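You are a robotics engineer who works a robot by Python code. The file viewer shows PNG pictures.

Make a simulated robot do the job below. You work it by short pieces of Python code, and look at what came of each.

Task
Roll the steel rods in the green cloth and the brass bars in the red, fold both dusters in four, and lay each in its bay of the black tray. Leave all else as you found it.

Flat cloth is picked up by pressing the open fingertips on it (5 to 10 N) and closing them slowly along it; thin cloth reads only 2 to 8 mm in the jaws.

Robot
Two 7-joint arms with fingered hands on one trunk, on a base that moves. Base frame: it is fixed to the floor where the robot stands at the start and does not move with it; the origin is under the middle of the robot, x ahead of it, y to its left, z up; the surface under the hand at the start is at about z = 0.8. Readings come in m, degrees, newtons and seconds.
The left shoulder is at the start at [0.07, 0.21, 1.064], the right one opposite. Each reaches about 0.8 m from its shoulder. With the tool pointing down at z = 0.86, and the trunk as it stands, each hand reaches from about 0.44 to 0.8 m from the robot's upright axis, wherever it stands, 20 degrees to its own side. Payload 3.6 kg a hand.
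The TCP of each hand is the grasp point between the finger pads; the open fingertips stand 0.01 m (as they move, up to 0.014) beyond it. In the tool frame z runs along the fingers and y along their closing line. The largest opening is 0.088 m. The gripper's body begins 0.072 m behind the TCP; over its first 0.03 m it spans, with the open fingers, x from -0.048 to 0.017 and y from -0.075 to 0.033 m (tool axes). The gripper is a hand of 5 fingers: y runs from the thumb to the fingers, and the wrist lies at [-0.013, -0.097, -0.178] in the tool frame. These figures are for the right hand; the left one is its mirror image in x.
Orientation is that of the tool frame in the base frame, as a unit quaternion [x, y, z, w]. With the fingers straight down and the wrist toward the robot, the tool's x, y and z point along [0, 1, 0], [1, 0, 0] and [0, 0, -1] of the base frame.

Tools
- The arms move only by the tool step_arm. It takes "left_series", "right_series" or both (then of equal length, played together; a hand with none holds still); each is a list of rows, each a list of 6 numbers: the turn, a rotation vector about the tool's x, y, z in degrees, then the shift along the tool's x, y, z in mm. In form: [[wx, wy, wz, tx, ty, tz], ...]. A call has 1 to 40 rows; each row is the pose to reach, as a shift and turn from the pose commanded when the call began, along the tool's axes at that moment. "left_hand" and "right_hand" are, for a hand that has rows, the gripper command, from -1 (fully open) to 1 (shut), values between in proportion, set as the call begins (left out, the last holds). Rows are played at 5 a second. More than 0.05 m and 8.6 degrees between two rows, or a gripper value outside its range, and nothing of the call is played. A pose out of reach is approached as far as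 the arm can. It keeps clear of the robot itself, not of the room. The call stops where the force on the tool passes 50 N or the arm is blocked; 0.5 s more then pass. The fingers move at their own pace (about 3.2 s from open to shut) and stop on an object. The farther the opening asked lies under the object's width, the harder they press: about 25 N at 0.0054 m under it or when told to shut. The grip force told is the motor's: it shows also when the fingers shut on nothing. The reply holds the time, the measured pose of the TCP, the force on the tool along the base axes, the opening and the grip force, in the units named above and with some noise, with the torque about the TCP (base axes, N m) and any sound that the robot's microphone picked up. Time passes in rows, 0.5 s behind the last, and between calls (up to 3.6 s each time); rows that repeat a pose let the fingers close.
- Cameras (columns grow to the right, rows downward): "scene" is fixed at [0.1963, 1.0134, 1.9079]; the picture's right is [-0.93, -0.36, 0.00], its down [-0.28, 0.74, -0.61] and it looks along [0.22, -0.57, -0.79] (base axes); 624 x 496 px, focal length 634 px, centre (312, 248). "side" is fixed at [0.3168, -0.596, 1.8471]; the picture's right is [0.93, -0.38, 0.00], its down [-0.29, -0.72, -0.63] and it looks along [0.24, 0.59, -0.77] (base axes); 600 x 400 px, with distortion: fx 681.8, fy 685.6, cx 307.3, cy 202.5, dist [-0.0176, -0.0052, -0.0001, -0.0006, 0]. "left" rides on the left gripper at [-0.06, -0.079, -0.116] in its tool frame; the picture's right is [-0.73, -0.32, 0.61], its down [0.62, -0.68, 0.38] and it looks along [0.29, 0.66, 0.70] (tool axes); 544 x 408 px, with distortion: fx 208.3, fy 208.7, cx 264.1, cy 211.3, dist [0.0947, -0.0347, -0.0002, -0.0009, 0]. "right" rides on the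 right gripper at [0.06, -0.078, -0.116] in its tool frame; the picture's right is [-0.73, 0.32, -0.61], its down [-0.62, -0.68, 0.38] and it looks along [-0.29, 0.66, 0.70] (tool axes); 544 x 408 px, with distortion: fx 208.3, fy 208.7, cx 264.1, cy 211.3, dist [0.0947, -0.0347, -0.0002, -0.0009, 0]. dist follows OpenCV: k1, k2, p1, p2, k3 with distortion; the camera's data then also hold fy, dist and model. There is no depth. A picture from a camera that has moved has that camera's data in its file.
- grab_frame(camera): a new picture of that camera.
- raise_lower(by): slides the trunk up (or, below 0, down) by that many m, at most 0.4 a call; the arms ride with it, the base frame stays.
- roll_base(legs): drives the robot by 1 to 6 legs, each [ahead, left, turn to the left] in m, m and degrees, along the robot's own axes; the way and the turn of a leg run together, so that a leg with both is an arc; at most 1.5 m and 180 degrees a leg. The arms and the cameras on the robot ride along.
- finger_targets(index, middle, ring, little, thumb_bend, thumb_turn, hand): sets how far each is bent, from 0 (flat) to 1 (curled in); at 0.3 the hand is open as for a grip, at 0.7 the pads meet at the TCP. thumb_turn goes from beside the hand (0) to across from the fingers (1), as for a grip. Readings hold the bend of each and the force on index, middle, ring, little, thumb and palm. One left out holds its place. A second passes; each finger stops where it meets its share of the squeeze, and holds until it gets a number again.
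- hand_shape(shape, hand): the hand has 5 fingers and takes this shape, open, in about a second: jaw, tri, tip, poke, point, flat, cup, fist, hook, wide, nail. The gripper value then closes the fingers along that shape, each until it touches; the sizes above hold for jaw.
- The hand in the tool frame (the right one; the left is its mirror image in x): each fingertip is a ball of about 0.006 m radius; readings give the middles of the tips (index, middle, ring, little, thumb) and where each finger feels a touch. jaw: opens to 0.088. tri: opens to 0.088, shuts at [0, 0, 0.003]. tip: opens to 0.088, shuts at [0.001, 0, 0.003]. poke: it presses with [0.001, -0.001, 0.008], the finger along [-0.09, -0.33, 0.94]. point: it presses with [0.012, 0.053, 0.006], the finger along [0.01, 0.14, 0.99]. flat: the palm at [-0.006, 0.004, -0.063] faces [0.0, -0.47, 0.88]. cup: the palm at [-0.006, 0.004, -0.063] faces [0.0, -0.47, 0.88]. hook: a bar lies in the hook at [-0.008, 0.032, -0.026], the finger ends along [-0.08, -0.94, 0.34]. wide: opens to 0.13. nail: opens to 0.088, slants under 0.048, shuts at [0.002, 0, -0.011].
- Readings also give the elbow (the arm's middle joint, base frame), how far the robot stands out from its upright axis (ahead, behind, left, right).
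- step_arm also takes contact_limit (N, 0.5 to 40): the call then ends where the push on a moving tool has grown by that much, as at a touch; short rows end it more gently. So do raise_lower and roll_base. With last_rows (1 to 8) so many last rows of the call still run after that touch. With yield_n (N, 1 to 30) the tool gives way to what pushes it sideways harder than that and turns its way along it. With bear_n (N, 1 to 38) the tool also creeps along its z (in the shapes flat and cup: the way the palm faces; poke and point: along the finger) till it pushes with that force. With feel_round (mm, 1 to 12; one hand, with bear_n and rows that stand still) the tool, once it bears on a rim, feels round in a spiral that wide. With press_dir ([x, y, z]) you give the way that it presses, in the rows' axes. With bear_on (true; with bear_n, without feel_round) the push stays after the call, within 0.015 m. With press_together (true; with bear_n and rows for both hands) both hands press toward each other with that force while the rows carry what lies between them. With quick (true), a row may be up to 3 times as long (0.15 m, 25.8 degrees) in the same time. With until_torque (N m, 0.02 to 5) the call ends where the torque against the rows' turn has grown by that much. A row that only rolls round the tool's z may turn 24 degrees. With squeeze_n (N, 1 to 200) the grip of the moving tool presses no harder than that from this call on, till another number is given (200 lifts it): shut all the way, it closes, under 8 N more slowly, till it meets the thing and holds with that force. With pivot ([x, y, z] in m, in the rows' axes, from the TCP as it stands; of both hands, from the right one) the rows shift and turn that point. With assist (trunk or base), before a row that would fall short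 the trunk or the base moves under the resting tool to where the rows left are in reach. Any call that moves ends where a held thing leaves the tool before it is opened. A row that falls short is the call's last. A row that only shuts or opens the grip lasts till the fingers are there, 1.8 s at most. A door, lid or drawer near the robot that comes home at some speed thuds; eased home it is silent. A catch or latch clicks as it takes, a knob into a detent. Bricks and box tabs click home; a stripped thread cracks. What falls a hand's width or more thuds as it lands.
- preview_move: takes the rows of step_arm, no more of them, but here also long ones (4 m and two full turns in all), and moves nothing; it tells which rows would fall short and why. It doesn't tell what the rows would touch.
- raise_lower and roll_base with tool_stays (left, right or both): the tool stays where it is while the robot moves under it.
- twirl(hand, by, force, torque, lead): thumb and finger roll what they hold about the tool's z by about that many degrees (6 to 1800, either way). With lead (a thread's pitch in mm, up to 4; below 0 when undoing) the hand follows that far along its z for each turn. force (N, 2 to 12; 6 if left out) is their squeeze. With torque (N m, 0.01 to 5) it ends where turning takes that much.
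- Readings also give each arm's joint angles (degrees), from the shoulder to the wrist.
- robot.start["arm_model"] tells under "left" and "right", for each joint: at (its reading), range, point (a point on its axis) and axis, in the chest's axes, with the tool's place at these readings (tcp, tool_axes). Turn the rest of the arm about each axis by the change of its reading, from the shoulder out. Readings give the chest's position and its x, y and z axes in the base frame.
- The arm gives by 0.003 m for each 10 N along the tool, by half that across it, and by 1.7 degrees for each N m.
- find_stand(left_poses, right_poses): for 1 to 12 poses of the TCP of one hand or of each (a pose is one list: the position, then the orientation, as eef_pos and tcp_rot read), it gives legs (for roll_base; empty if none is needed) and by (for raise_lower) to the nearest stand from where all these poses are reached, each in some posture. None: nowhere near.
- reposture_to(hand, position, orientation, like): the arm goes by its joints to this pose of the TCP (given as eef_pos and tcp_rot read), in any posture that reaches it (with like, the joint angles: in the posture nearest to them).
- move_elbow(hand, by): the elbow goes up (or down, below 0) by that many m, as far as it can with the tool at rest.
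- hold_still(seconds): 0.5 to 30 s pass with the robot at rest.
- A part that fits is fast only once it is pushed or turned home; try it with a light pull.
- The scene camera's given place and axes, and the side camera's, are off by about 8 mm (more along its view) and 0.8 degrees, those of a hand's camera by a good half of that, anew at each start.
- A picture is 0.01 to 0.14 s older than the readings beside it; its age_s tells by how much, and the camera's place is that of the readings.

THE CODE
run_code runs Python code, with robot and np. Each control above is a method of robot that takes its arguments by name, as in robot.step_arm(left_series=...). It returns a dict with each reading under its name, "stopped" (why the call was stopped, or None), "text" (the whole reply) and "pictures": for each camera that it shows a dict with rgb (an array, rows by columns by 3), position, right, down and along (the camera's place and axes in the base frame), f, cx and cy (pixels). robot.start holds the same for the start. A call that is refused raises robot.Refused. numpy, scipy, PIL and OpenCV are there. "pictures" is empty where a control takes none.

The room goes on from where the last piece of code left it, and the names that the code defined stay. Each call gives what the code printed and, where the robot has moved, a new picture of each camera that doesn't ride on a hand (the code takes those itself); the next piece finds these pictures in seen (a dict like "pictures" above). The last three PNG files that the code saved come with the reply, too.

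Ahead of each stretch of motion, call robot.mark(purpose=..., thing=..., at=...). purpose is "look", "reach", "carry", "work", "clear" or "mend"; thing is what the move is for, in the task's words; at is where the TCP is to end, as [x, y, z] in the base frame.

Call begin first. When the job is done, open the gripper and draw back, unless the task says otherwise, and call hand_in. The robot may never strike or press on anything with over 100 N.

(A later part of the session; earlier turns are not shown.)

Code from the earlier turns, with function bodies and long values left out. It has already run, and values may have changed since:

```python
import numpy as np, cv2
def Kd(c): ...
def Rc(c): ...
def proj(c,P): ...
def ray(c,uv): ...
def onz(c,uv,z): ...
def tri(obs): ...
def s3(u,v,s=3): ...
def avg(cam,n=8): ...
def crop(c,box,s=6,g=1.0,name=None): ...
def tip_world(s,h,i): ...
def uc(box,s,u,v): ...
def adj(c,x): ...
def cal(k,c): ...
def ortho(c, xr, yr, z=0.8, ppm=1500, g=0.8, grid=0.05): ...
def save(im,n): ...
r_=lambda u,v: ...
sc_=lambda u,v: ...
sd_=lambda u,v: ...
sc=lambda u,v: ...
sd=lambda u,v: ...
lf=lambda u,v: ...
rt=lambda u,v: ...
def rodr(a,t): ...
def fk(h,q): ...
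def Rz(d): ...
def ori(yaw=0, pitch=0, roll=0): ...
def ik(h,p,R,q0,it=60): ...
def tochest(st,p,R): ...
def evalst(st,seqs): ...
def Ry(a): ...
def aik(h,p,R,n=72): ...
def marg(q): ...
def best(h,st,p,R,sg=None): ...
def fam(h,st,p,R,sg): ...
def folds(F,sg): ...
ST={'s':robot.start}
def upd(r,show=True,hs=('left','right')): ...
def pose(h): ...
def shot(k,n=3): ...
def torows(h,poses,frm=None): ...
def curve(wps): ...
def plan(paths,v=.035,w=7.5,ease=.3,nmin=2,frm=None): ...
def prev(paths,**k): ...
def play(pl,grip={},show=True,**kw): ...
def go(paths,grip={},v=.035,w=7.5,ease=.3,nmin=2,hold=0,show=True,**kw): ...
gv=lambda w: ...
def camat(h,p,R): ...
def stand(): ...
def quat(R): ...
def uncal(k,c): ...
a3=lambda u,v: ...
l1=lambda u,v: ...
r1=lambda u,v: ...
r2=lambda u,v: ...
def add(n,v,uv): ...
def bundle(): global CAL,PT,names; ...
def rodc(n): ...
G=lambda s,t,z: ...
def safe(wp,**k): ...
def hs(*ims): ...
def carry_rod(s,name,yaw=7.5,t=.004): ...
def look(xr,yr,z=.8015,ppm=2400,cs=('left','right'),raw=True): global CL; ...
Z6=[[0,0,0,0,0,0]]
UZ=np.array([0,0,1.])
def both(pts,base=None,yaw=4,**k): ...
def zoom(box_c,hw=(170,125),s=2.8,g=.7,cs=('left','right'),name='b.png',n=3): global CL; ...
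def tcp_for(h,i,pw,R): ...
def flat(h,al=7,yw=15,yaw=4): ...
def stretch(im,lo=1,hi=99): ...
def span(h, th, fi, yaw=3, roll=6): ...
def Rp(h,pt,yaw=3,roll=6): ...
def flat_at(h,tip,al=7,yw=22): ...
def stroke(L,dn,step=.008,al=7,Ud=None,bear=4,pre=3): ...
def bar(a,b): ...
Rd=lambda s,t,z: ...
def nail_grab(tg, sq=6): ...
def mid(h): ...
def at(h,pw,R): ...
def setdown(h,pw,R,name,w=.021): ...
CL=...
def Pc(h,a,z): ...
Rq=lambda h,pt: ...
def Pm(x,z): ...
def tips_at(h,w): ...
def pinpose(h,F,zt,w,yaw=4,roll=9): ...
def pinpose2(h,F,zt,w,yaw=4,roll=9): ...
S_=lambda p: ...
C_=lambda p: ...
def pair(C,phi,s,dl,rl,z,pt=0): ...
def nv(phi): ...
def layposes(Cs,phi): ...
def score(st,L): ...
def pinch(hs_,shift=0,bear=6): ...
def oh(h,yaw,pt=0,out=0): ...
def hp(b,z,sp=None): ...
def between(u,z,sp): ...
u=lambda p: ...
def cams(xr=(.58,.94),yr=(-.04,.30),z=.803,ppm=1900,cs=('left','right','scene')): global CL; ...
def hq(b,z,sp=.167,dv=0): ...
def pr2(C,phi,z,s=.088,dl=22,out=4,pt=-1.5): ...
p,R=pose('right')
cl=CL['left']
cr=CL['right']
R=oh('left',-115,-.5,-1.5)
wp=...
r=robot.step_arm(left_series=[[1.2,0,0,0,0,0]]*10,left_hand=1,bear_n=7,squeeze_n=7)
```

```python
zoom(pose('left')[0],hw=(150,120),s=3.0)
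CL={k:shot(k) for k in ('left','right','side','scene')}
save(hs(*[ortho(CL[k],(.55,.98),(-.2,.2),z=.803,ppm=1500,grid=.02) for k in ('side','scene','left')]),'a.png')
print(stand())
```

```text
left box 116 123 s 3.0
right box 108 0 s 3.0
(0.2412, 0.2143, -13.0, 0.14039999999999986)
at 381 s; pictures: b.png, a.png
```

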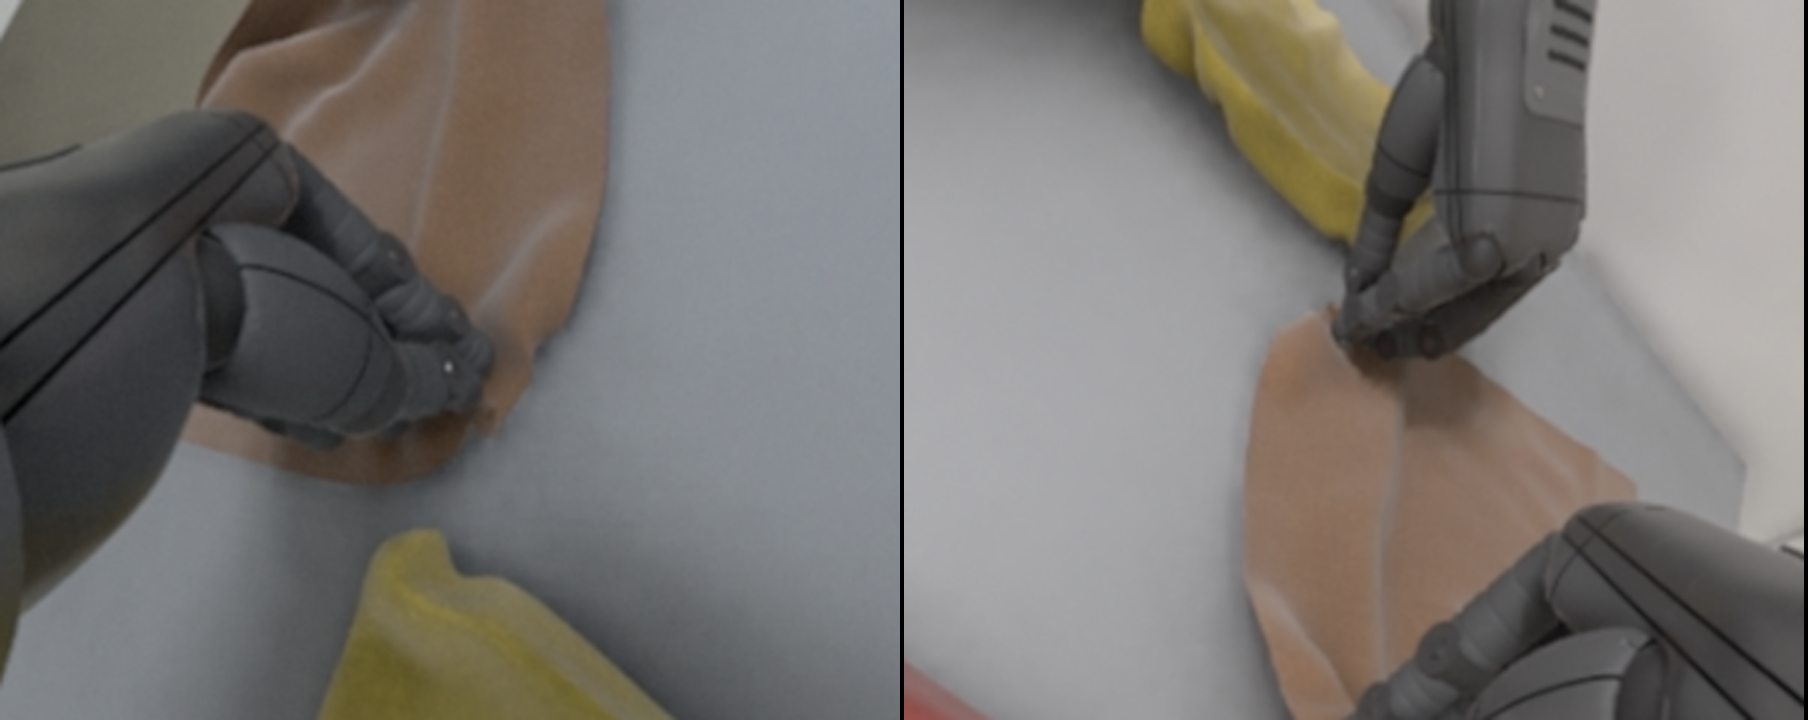

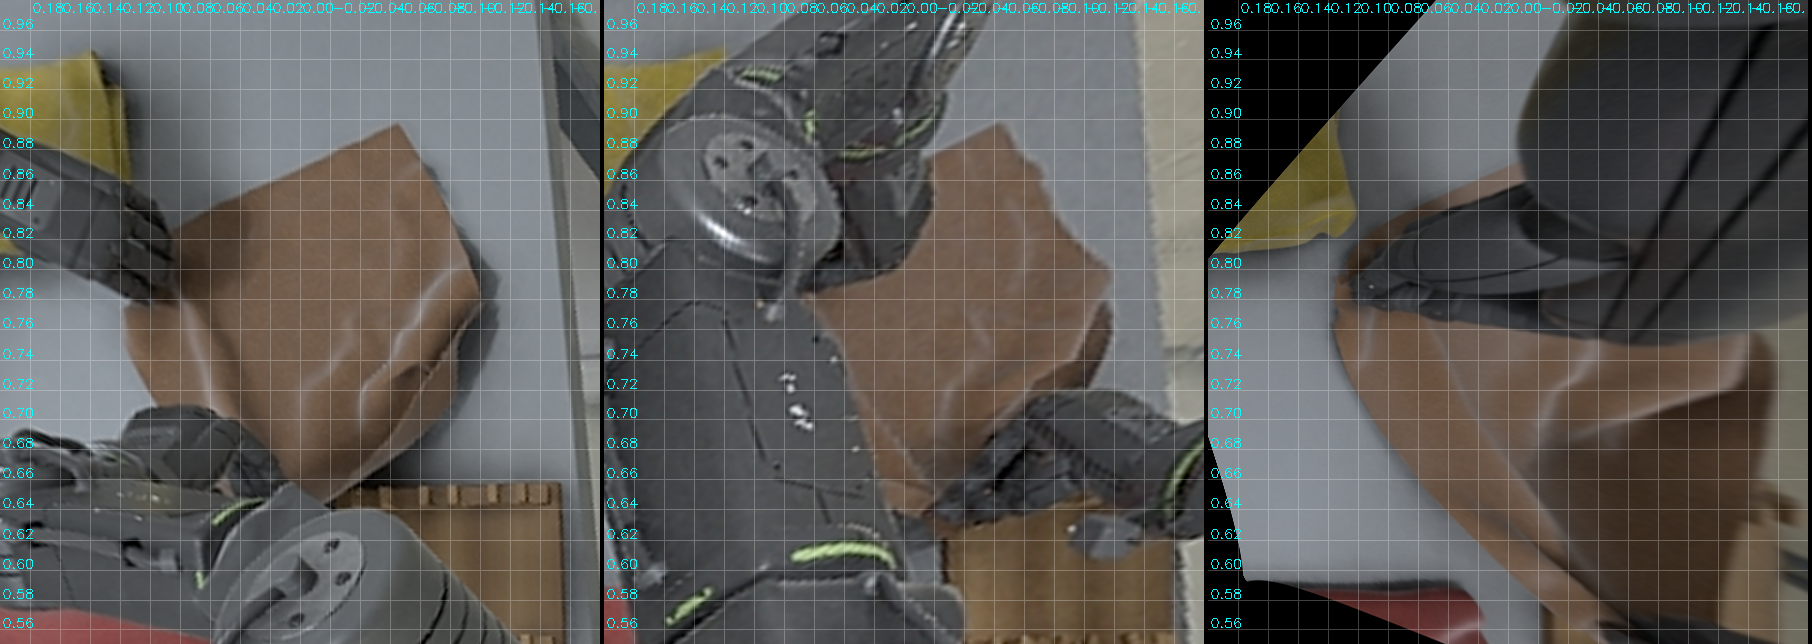

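```python
M=np.array([.712,.025,0]);n_,v_=nv(40)
def prq(C,phi,z,sp,yl,yr,pl=0,ol=0,pr=0,orr=0,dzr=-.008):
    n,v=nv(phi);C=np.r_[np.array(C)[:2],z]
    return {'left':(C+v*sp/2,oh('left',yl,pl,ol)),'right':(C-v*sp/2+UZ*dzr,oh('right',yr,pr,orr))}
Lc=(M+n_*-.05)[:2]
W=[prq((.708,.053),-62,.845,.178,-113,5,0,0,8,0,dzr=.025),
   prq((.712,.045),-58,.93,.172,-104,6,2,4,6,2,dzr=0),
   prq((.708,.035),-42,1.02,.170,-88,12,6,8,4,4),
   prq((.695,.02),-8,1.068,.168,-60,28,10,12,2,6),
   prq(Lc,40,1.07,.168,-22,55,15,15,0,8)]
wp={h:[w[h] for w in W] for h in('left','right')}
for w in W:
    print([ (h,w[h][0].round(3),np.round(fam(h,stand(),w[h][0],w[h][1],-1)[0],1),np.round(fam(h,stand(),w[h][0],w[h][1],-1)[1])) for h in w])
print(safe(wp,v=.025,w=6.5),len(plan(wp,v=.025,w=6.5)['left']))
```

```text
[('left', array([0.787, 0.095, 0.845]), np.int64(27), array([  79.,   13., -108.,   53.,  133.,  -53.,  -80.])), ('right', array([0.629, 0.011, 0.87 ]), np.int64(20), array([  90.,   43., -120.,  124.,   40.,  -57.,   82.]))]
[('left', array([0.785, 0.091, 0.93 ]), np.int64(26), array([  89.,   17., -107.,   64.,  130.,  -55.,  -59.])), ('right', array([ 0.639, -0.001,  0.93 ]), np.int64(16), array([ 102.,   47., -122.,  128.,   49.,  -53.,   78.]))]
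[('left', array([0.765, 0.098, 1.02 ]), np.int64(29), array([ 105.,   21., -114.,   78.,  132.,  -51.,  -32.])), ('right', array([ 0.651, -0.028,  1.012]), np.int64(17), array([ 121.,   53., -129.,  127.,   71.,  -44.,   57.]))]
[('left', array([0.707, 0.103, 1.068]), np.int64(33), array([ 115.,   27., -114.,  100.,  113.,  -47.,   20.])), ('right', array([ 0.683, -0.063,  1.06 ]), np.int64(31), array([ 111.,   59., -110.,  112.,   99.,  -50.,   12.]))]
[('left', array([0.62 , 0.057, 1.07 ]), np.int64(28), array([ 126.,   16., -116.,  116.,   93.,  -47.,   94.])), ('right', array([ 0.728, -0.071,  1.062]), np.int64(25), array([ 112.,   47., -118.,   87.,  137.,  -55.,  -42.]))]
True 25
at 381 s; pictures: scene, side
```

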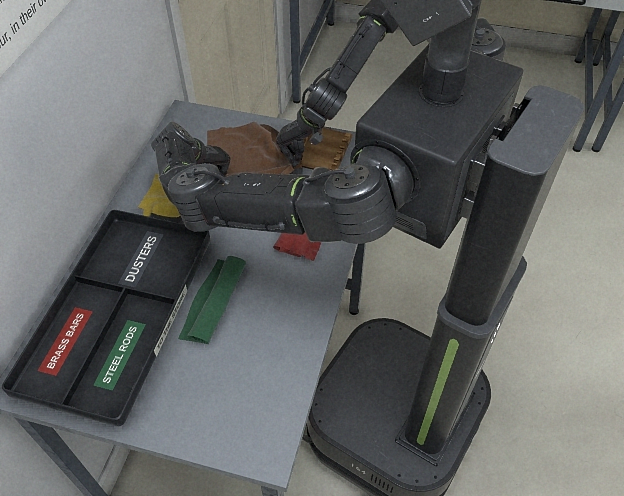

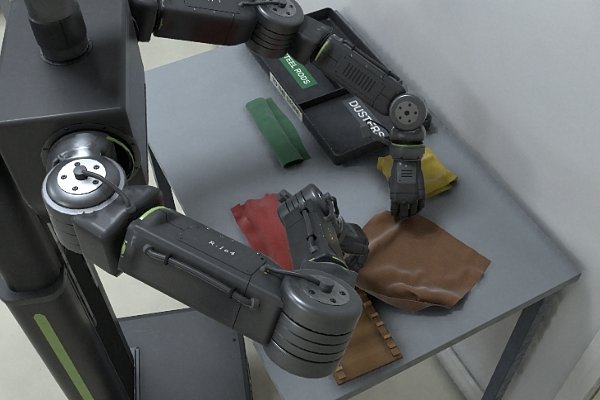

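```python
robot.mark(purpose="work", thing="brown duster: lift by two corners for the first fold", at=list(W[-1]['left'][0].round(3)))
r=go(wp,grip={'left':1,'right':1},v=.025,w=6.5,squeeze_n=11,hold=2)
CL={k:shot(k) for k in ('left','right','side','scene')}
save(hs(*[crop(CL[k],(0,0,544,408),1.75,.75) for k in('left','right')]),'b.png')
save(hs(crop(CL['side'],(300,100,560,360),3.2,.75),crop(CL['scene'],(130,40,390,300),3.2,.75)),'a.png')
```

```text
t 387.2 stopped: None
  left [0.6195 0.0558 1.0682] ypr [-26.   14.6 -15.7] F [-0.1, 0.4, -1.0] w 0.0 g 3.5 [0.0, 0.0, 0.0, 0.1, 0.1, 0.1] q [123.7, 17.0, -112.9, 117.5, 90.2, -50.2, 95.8]
  right [ 0.7286 -0.0726  1.0623] ypr [55.2 -0.1  8. ] F [-1.0, 0.6, 0.4] w 0.0 g 10.9 [0.0, 0.0, 0.0, 0.0, 0.1, 0.0] q [100.8, 50.8, -99.3, 89.6, 123.5, -61.2, -34.3]
at 387 s; pictures: scene, side, b.png, a.png
```

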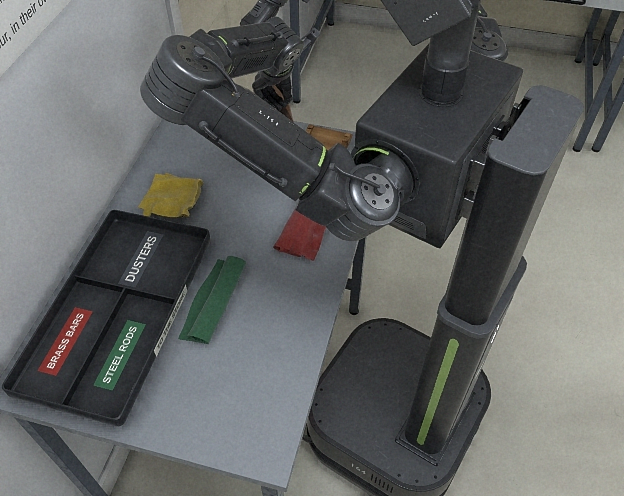

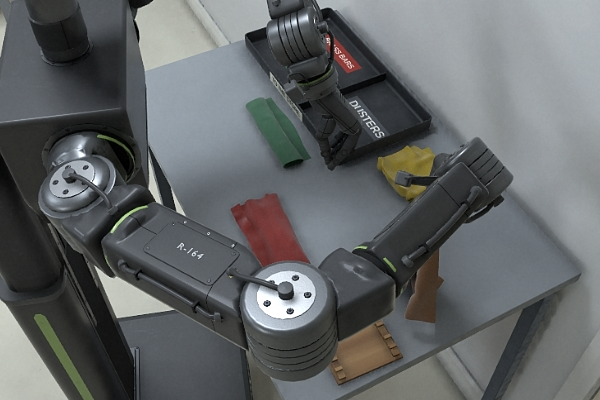

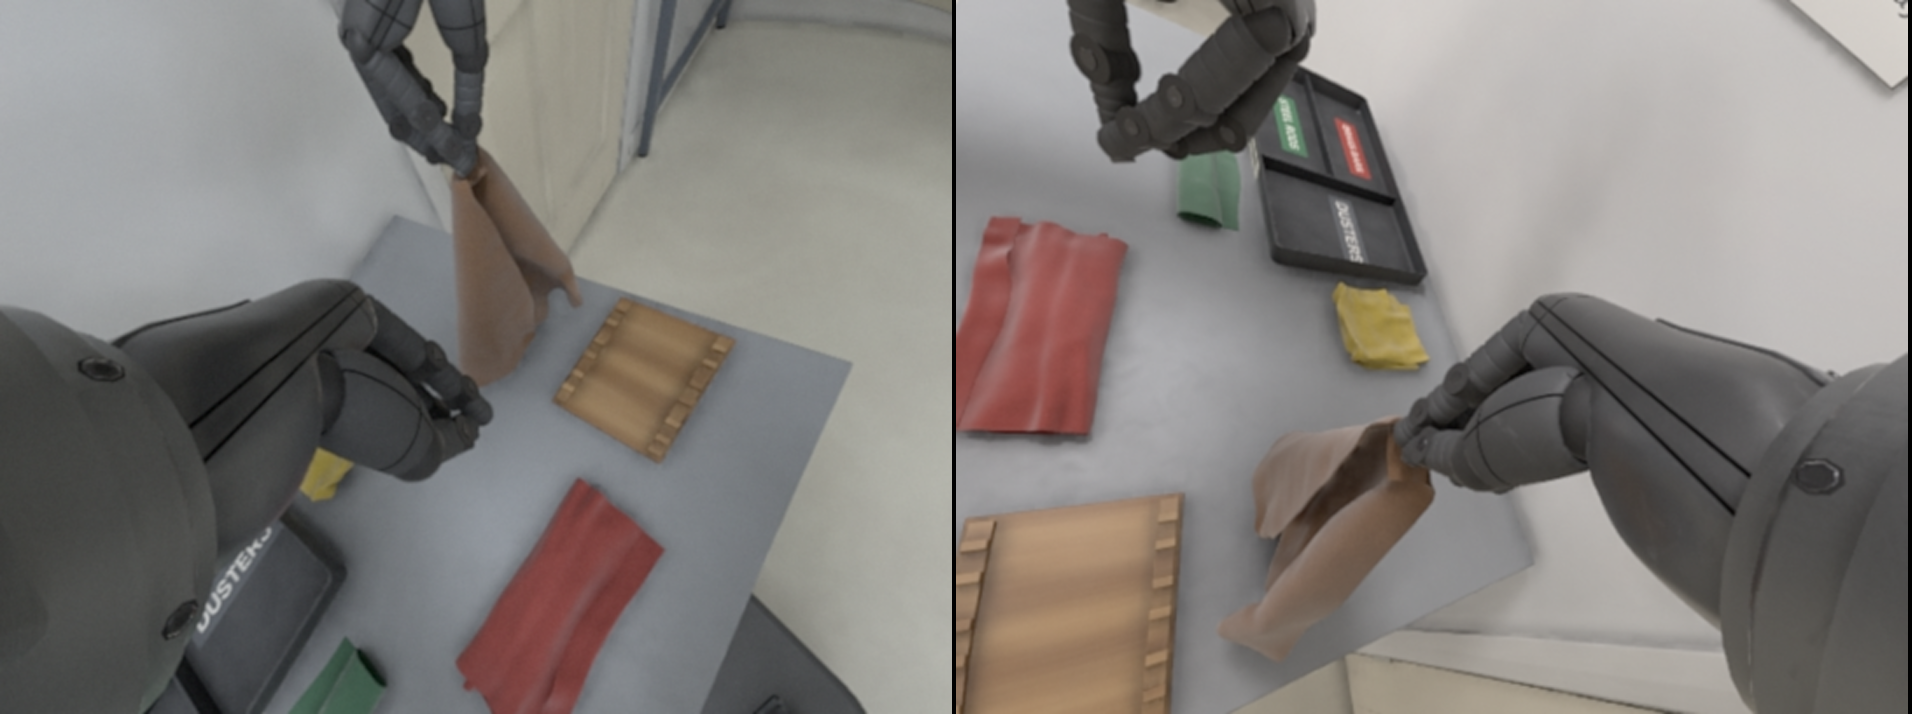

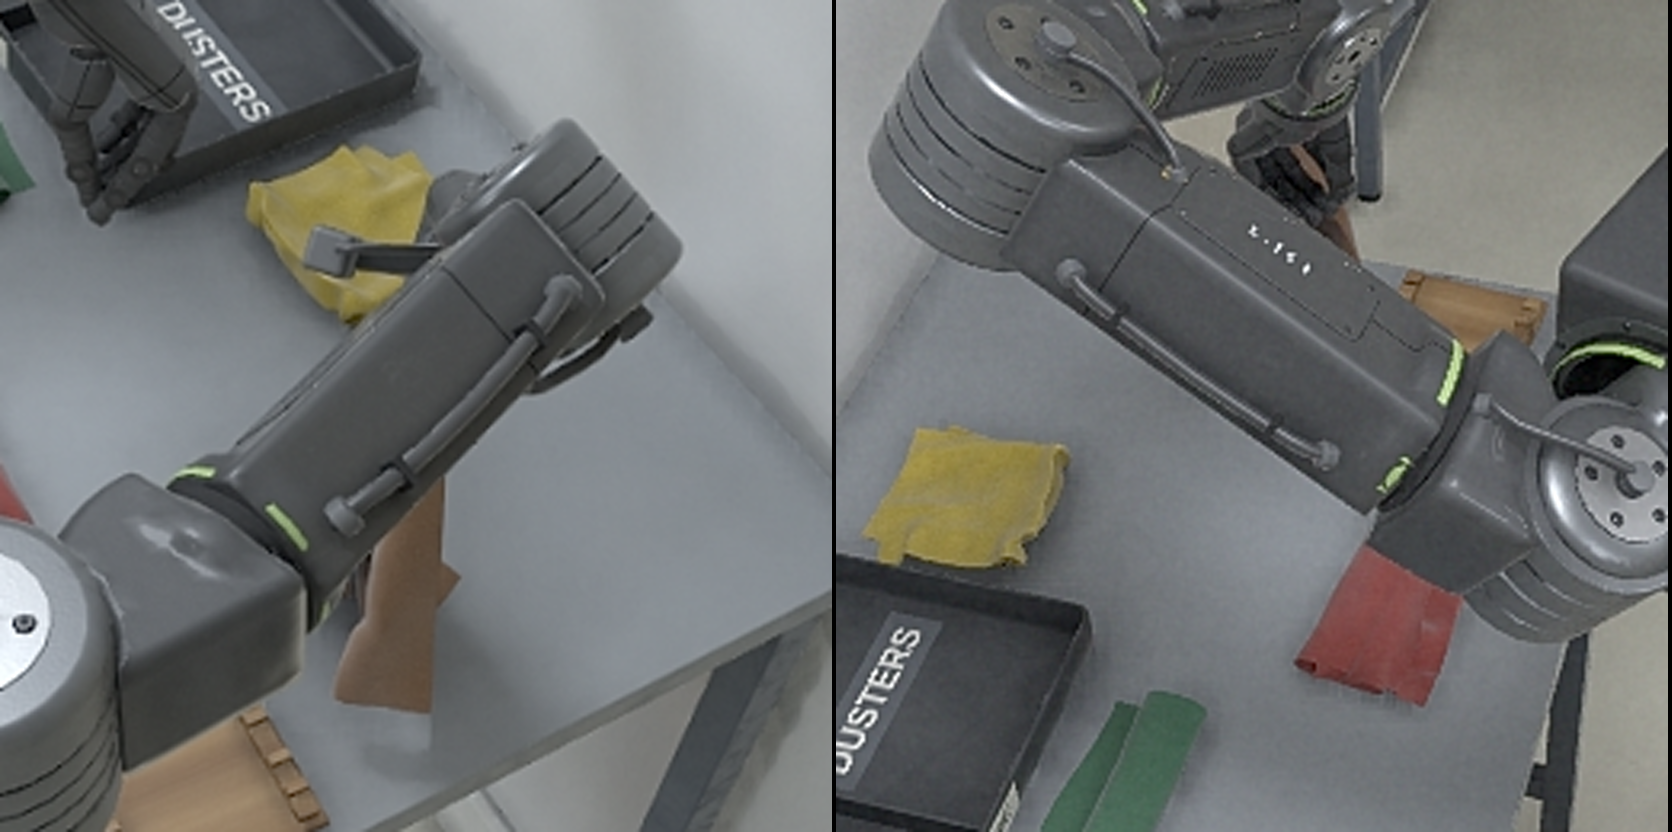

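```python
CL={k:shot(k,4) for k in ('left','right','side','scene')}
a=crop(CL['left'],(235,70,365,235),5.5,.75);b=crop(CL['right'],(130,220,300,390),5.3,.75)
save(hs(a,b),'b.png')
save(crop(CL['side'],(380,230,470,335),8,.75),'a.png')
print(ST['s']['left_fingertips'],ST['s']['left_bend'],ST['s']['right_fingertips'])
```

```text
[[-0.0071, 0.0029, 0.0042], [0.0103, -0.0001, 0.0025], [0.0234, 0.0016, -0.0002], [0.0361, 0.0037, -0.0099], [0.0011, -0.0011, -0.0015]] [0.7, 0.72, 0.71, 0.71, 0.75, 1.0] [[0.0072, -0.0012, 0.0033], [-0.0089, 0.002, 0.005], [-0.0223, -0.0011, -0.0004], [-0.0345, 0.0, -0.0097], [0.0005, -0.003, 0.0023]]
at 388 s; pictures: b.png, a.png
```

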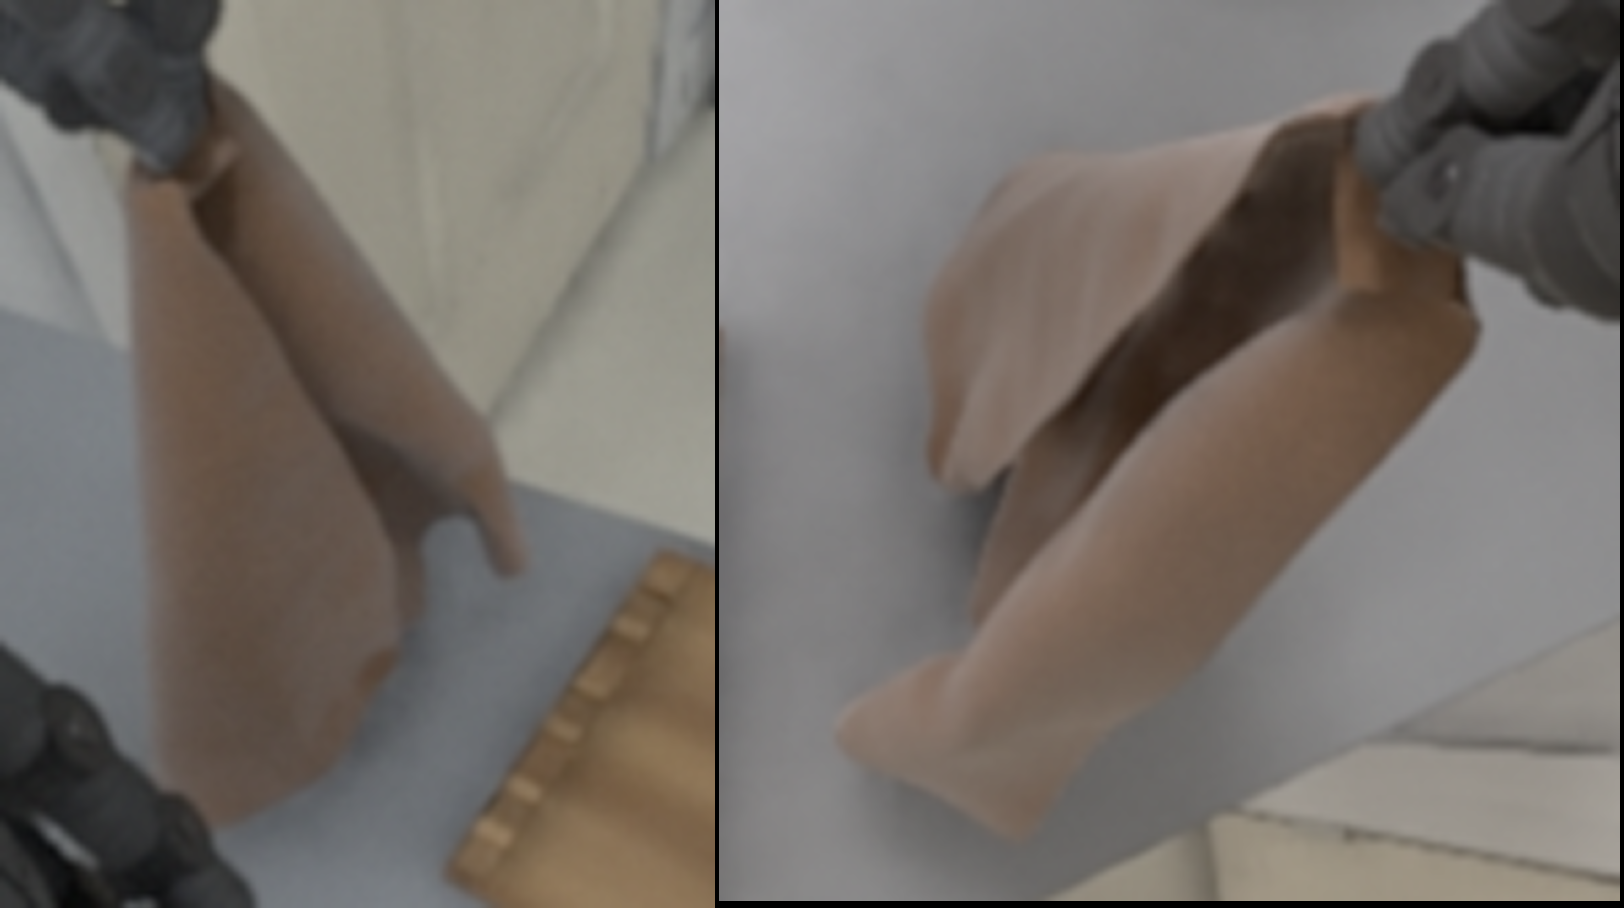

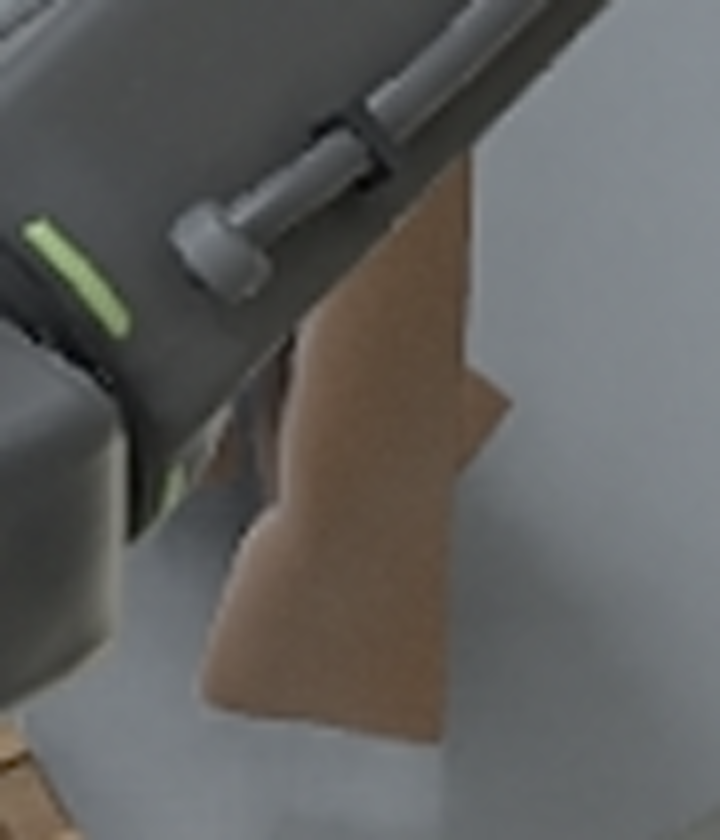

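```python
L=lambda x,y:(CL['left'],(235+x/5.5,70+y/5.5));Rr=lambda x,y:(CL['right'],(130+(x-719)/5.3,220+y/5.3));S=lambda x,y:(CL['side'],(380+x/8,230+y/8))
print('D',tri([L(510,572),Rr(838,735),S(205,695)]))
print('D2',tri([Rr(1025,838),S(442,742)]))
print('B',tri([L(375,670),Rr(950,490)]),tri([Rr(950,490),S(215,475)]))
print('B2',tri([L(225,825),Rr(1030,155)]))
print('B3',tri([L(330,765),Rr(925,310)]))
print('C',onz(CL['side'],(380+513/8,230+403/8),.803))
print('edgeB',tri([L(335,425),Rr(1180,265)]),tri([L(190,200),Rr(1275,130)]))
print('hemD',tri([L(335,425),Rr(1180,400)]))
print(CL['left']['position'],CL['right']['position'])
```

```text
D (array([ 0.6851, -0.1264,  0.84  ]), [array([ 1.4, -0.2]), array([ 1.3, -2.6]), array([0.6, 0.3])])
D2 (array([ 0.722 , -0.1582,  0.848 ]), [array([-0.4, -0. ]), array([ 0.2, -0.1])])
B (array([ 0.7136, -0.0789,  0.8143]), [array([1.2, 0.2]), array([ 1.8, -1.2])]) (array([ 0.7058, -0.0839,  0.8513]), [array([1. , 0.3]), array([-0.8,  0. ])])
B2 (array([0.7252, 0.0081, 0.8337]), [array([-2.3, -0.7]), array([-2.9,  1.3])])
B3 (array([ 0.7017, -0.0335,  0.8304]), [array([0.3, 0.1]), array([ 0.4, -0.2])])
C [[ 0.797  -0.0689  0.803 ]]
edgeB (array([ 0.7067, -0.0691,  0.989 ]), [array([-7.2, -3. ]), array([-11.1,   4.7])]) (array([ 0.7101, -0.0635,  1.055 ]), [array([1.9, 0.8]), array([ 2.6, -1.4])])
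hemD (array([ 0.721 , -0.0863,  0.9562]), [array([-4. , -1.4]), array([-6. ,  3.2])])
[0.5622 0.0539 1.2197] [ 0.6441 -0.1133  1.1869]
at 388 s; pictures: none, as the robot has not moved
```

```python
P=lambda *a:np.array(a,float)
wp={'right':[(P(.722,.01,1.06),oh('right',22,0,6)),(P(.70,.115,1.052),oh('right',-13,0,4))],
    'left':[(P(.605,.17,1.03),oh('left',-28,8,10)),(P(.60,.26,.96),oh('left',-25,0,6))]}
for h in wp:
    for p,R in wp[h]:
        f=fam(h,stand(),p,R,-1);print(h,p,f[0],np.round(f[1]))
for y in (0,-15,-30):
    f=fam('left',stand(),P(.705,.12,.811),oh('left',y,-1.5,0),-1);print('pinch',y,f[0],np.round(f[1]))
for y in (-13,10,30):
    f=fam('right',stand(),P(.75,.012,.91),oh('right',y,0,8),-1);print('r',y,f[0],np.round(f[1]))
print(safe(wp,v=.02,w=6),len(plan(wp,v=.02,w=6)['left']))
```

```text
right [0.722 0.01  1.06 ] 33 [ 110.   46. -109.  111.   86.  -47.   36.]
right [0.7   0.115 1.052] 21 [ 129.   14. -125.  117.   73.  -56.  110.]
left [0.605 0.17  1.03 ] 4 [ 95.  42. -92. 139.  65. -76.  89.]
left [0.6  0.26 0.96] -8 [ 42.  58. -61. 153.  33. -87.  72.]
pinch 0 11 [  90.    5. -133.  100.   43.  -69.  132.]
pinch -15 17 [  88.   12. -130.  104.   32.  -64.  119.]
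pinch -30 23 [  79.   23. -119.  105.   25.  -58.   97.]
r -13 26 [  92.   35. -114.  106.   44.  -55.   95.]
r 10 39 [  87.   40. -108.  103.   55.  -41.   59.]
r 30 42 [ 81.  41. -99.  95.  79. -39.  16.]
PREVIEW 16 left hand would fall short: row 10, 11, 12, 13, 14, 15, 16 (row 10: joint 4 at its end (1 is at the shoulder); short by 0.014 m and 1.0 degrees; the last pose is in reach with the trunk moved by 0.1 m; with assist the robot looks for a place from which the rows are in reach)
left fingertips at the last pose, as now bent (base frame): [[0.599, 0.254, 0.957], [0.605, 0.27, 0.956], [0.611, 0.282, 0.958], [0.619, 0.293, 0.967], [0.6, 0.262, 0.96]]
right fingertips at the last pose, as now bent (base frame): [[0.701, 0.123, 1.049], [0.7, 0.107, 1.046], [0.694, 0.094, 1.05], [0.692, 0.081, 1.059], [0.697, 0.117, 1.05]]
False 16
at 388 s; pictures: scene, side
```

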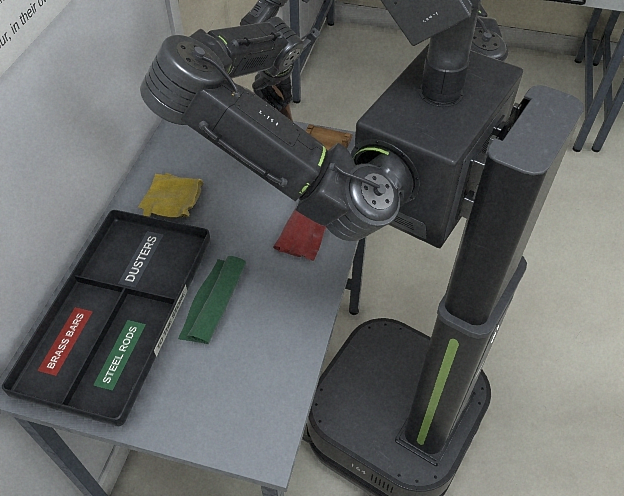

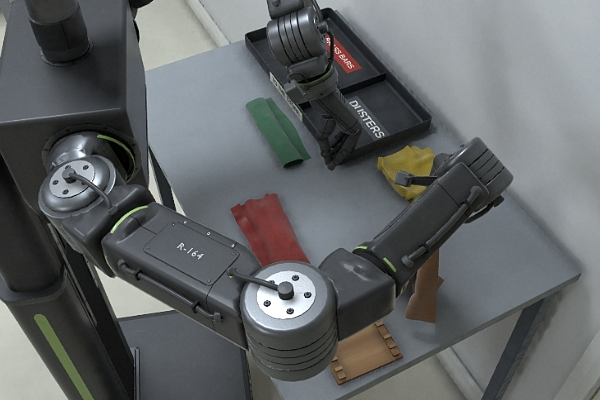

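```python
for p,y,pt,o in [((.62,.225,.92),-50,10,10),((.63,.24,.93),-55,12,8),((.61,.21,.90),-45,12,8),((.615,.22,.92),-45,18,8)]:
    f=fam('left',stand(),P(*p),oh('left',y,pt,o),-1);print(p,y,pt,o,f[0],np.round(f[1]))
wp={'right':[(P(.724,.01,1.06),oh('right',22,0,6)),(P(.705,.105,1.052),oh('right',-13,0,4))],
    'left':[(P(.612,.15,1.01),oh('left',-38,14,13)),(P(.62,.225,.92),oh('left',-50,10,10))]}
print(safe(wp,v=.02,w=6),len(plan(wp,v=.02,w=6)['left']))
```

```text
(0.62, 0.225, 0.92) -50 10 10 11 [ 58.  55. -76. 133.  59. -66.  42.]
(0.63, 0.24, 0.93) -55 12 8 13 [ 61.  56. -75. 131.  65. -67.  33.]
(0.61, 0.21, 0.9) -45 12 8 11 [ 66.  50. -89. 132.  51. -66.  56.]
(0.615, 0.22, 0.92) -45 18 8 13 [  81.   49. -100.  130.   65.  -64.   55.]
True 16
at 388 s; pictures: scene, side
```

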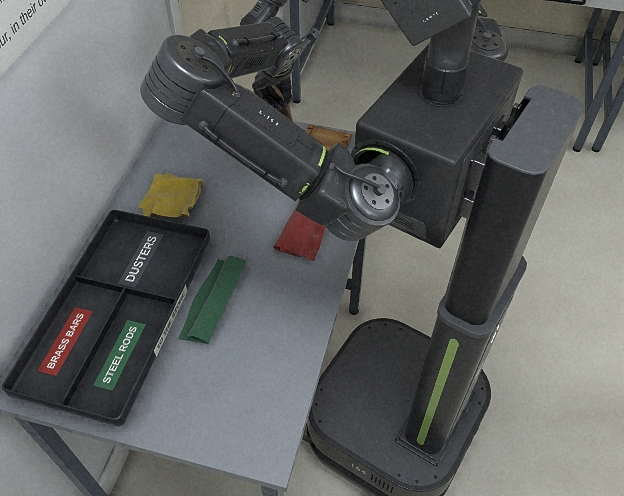

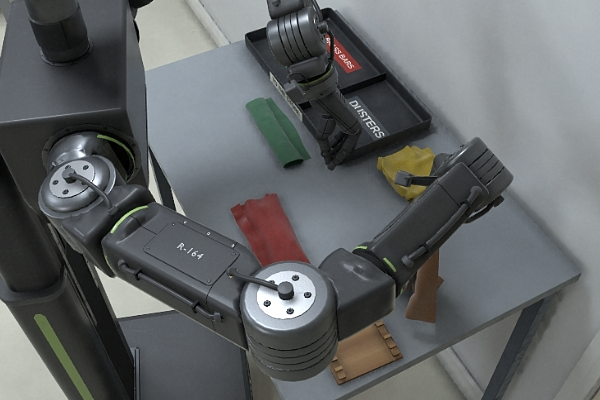

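```python
robot.mark(purpose="mend", thing="brown duster: bring the lost corner back to the left hand", at=[.705,.105,1.052])
r=go(wp,grip={'left':gv(.03)},v=.02,w=6,hold=2)
CL={k:shot(k,3) for k in ('left','right','side','scene')}
save(hs(*[crop(CL[k],(0,0,544,408),1.75,.75) for k in('left','right')]),'b.png')
save(hs(crop(CL['side'],(280,100,500,320),3.8,.75),crop(CL['scene'],(130,90,350,310),3.8,.75)),'a.png')
```

```text
t 392.5 stopped: None
  right [0.7053 0.1061 1.0516] ypr [-13.    0.1   3.7] F [-0.6, 0.3, -0.1] w 0.0 g 10.9 [0.1, 0.0, 0.0, 0.0, 0.1, 0.0] q [118.0, 21.3, -113.4, 118.5, 68.2, -68.4, 105.2]
  left [0.6198 0.2273 0.9204] ypr [-51.7  10.   -9.9] F [-0.2, 0.1, 0.0] w 0.03 g 0.0 [0.1, 0.0, 0.1, 0.1, 0.1, 0.0] q [103.1, 50.4, -126.3, 134.8, 56.8, -42.1, 61.9]
at 393 s; pictures: scene, side, b.png, a.png
```

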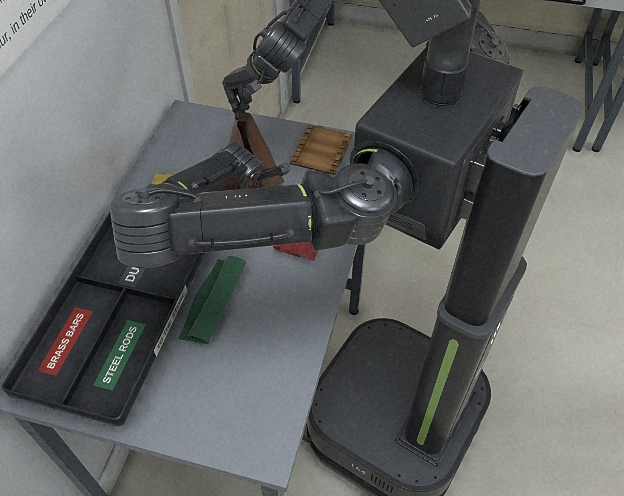

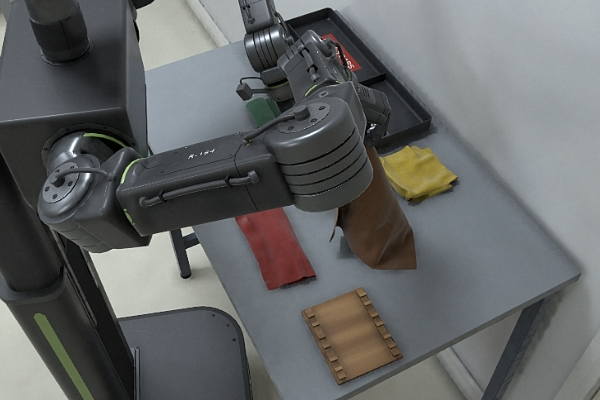

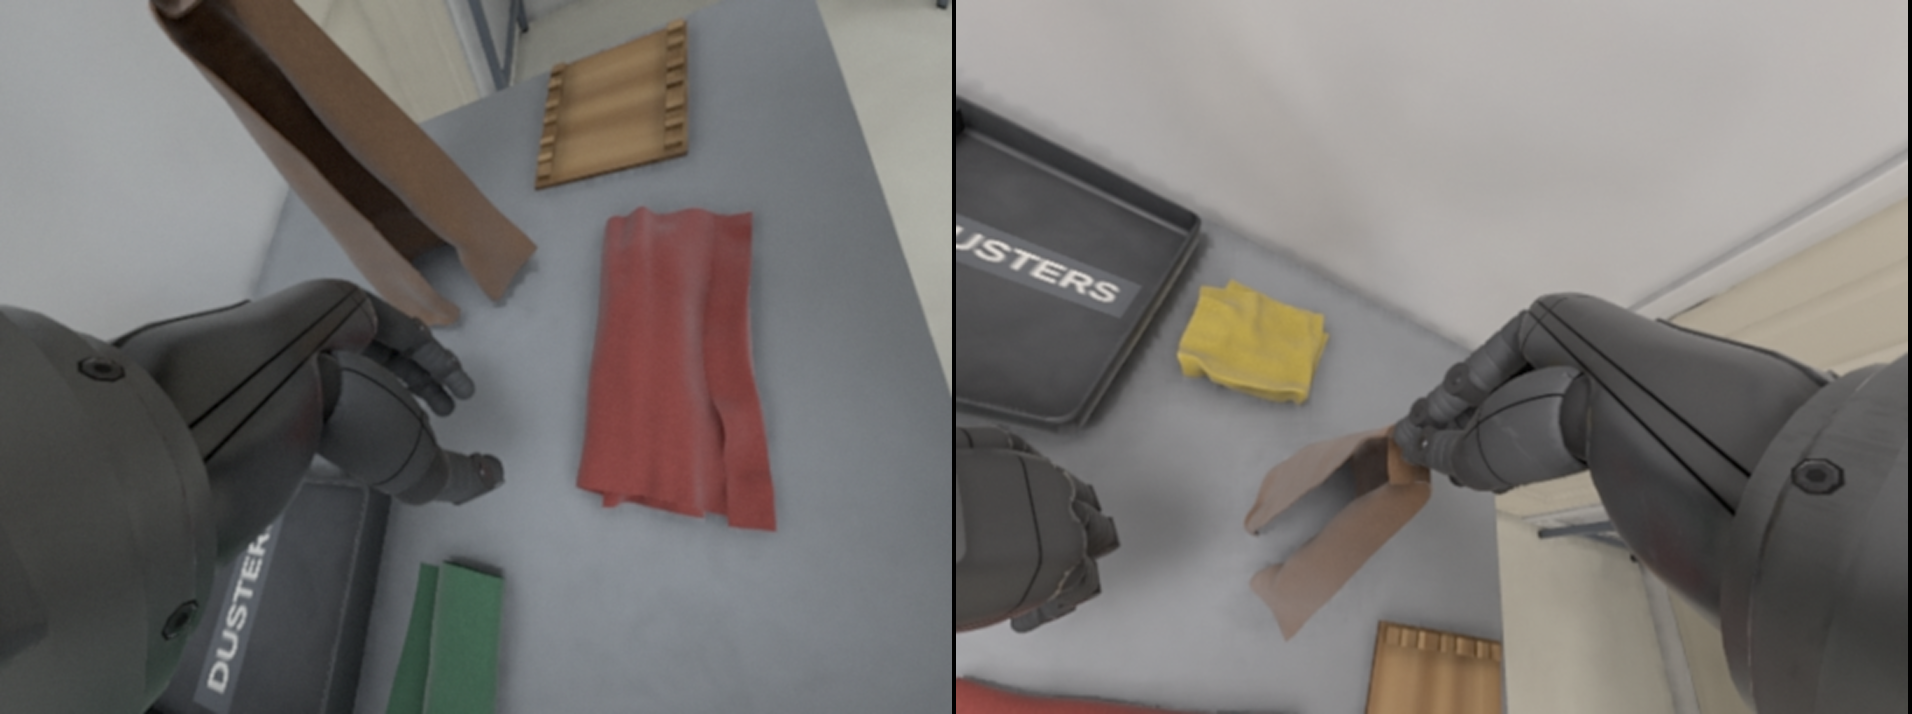

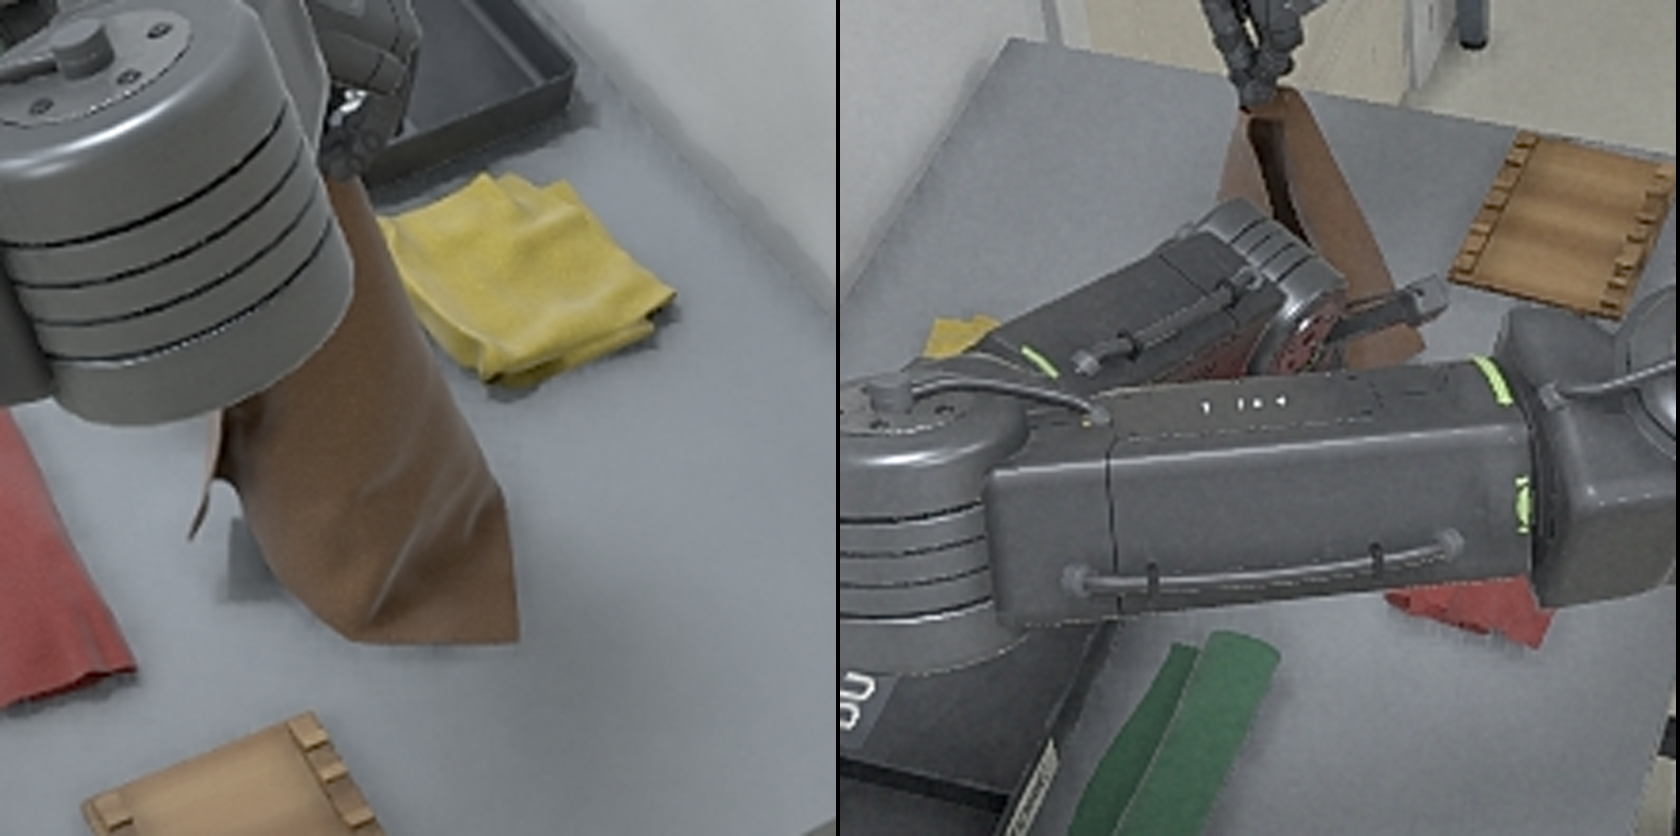

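```python
CL={k:shot(k,4) for k in ('left','right','side','scene')}
a=crop(CL['left'],(180,90,320,210),6.5,.75);b=crop(CL['right'],(150,230,290,370),6,.75)
save(hs(a,b),'b.png')
print('B',tri([(CL['left'],u((458,318))),(CL['right'],u((1250-956,528)))]))
print('D',tri([(CL['left'],u((497,298))),(CL['right'],u((1254-956,578)))]))
print('D2',tri([(CL['left'],u((536,248))),(CL['right'],u((1288-956,637)))]))
print('C',onz(CL['side'],(280+520/3.8,100+642/3.8),.803))
```

```text
B (array([0.6955, 0.1181, 0.8208]), [array([-0.4,  0.4]), array([0.3, 0.5])])
D (array([0.6633, 0.1008, 0.8206]), [array([-0.5,  0.4]), array([0.3, 0.6])])
D2 (array([0.6323, 0.0651, 0.8325]), [array([-0.1,  0.1]), array([0. , 0.1])])
C [[ 0.7632 -0.028   0.803 ]]
at 393 s; pictures: b.png
```

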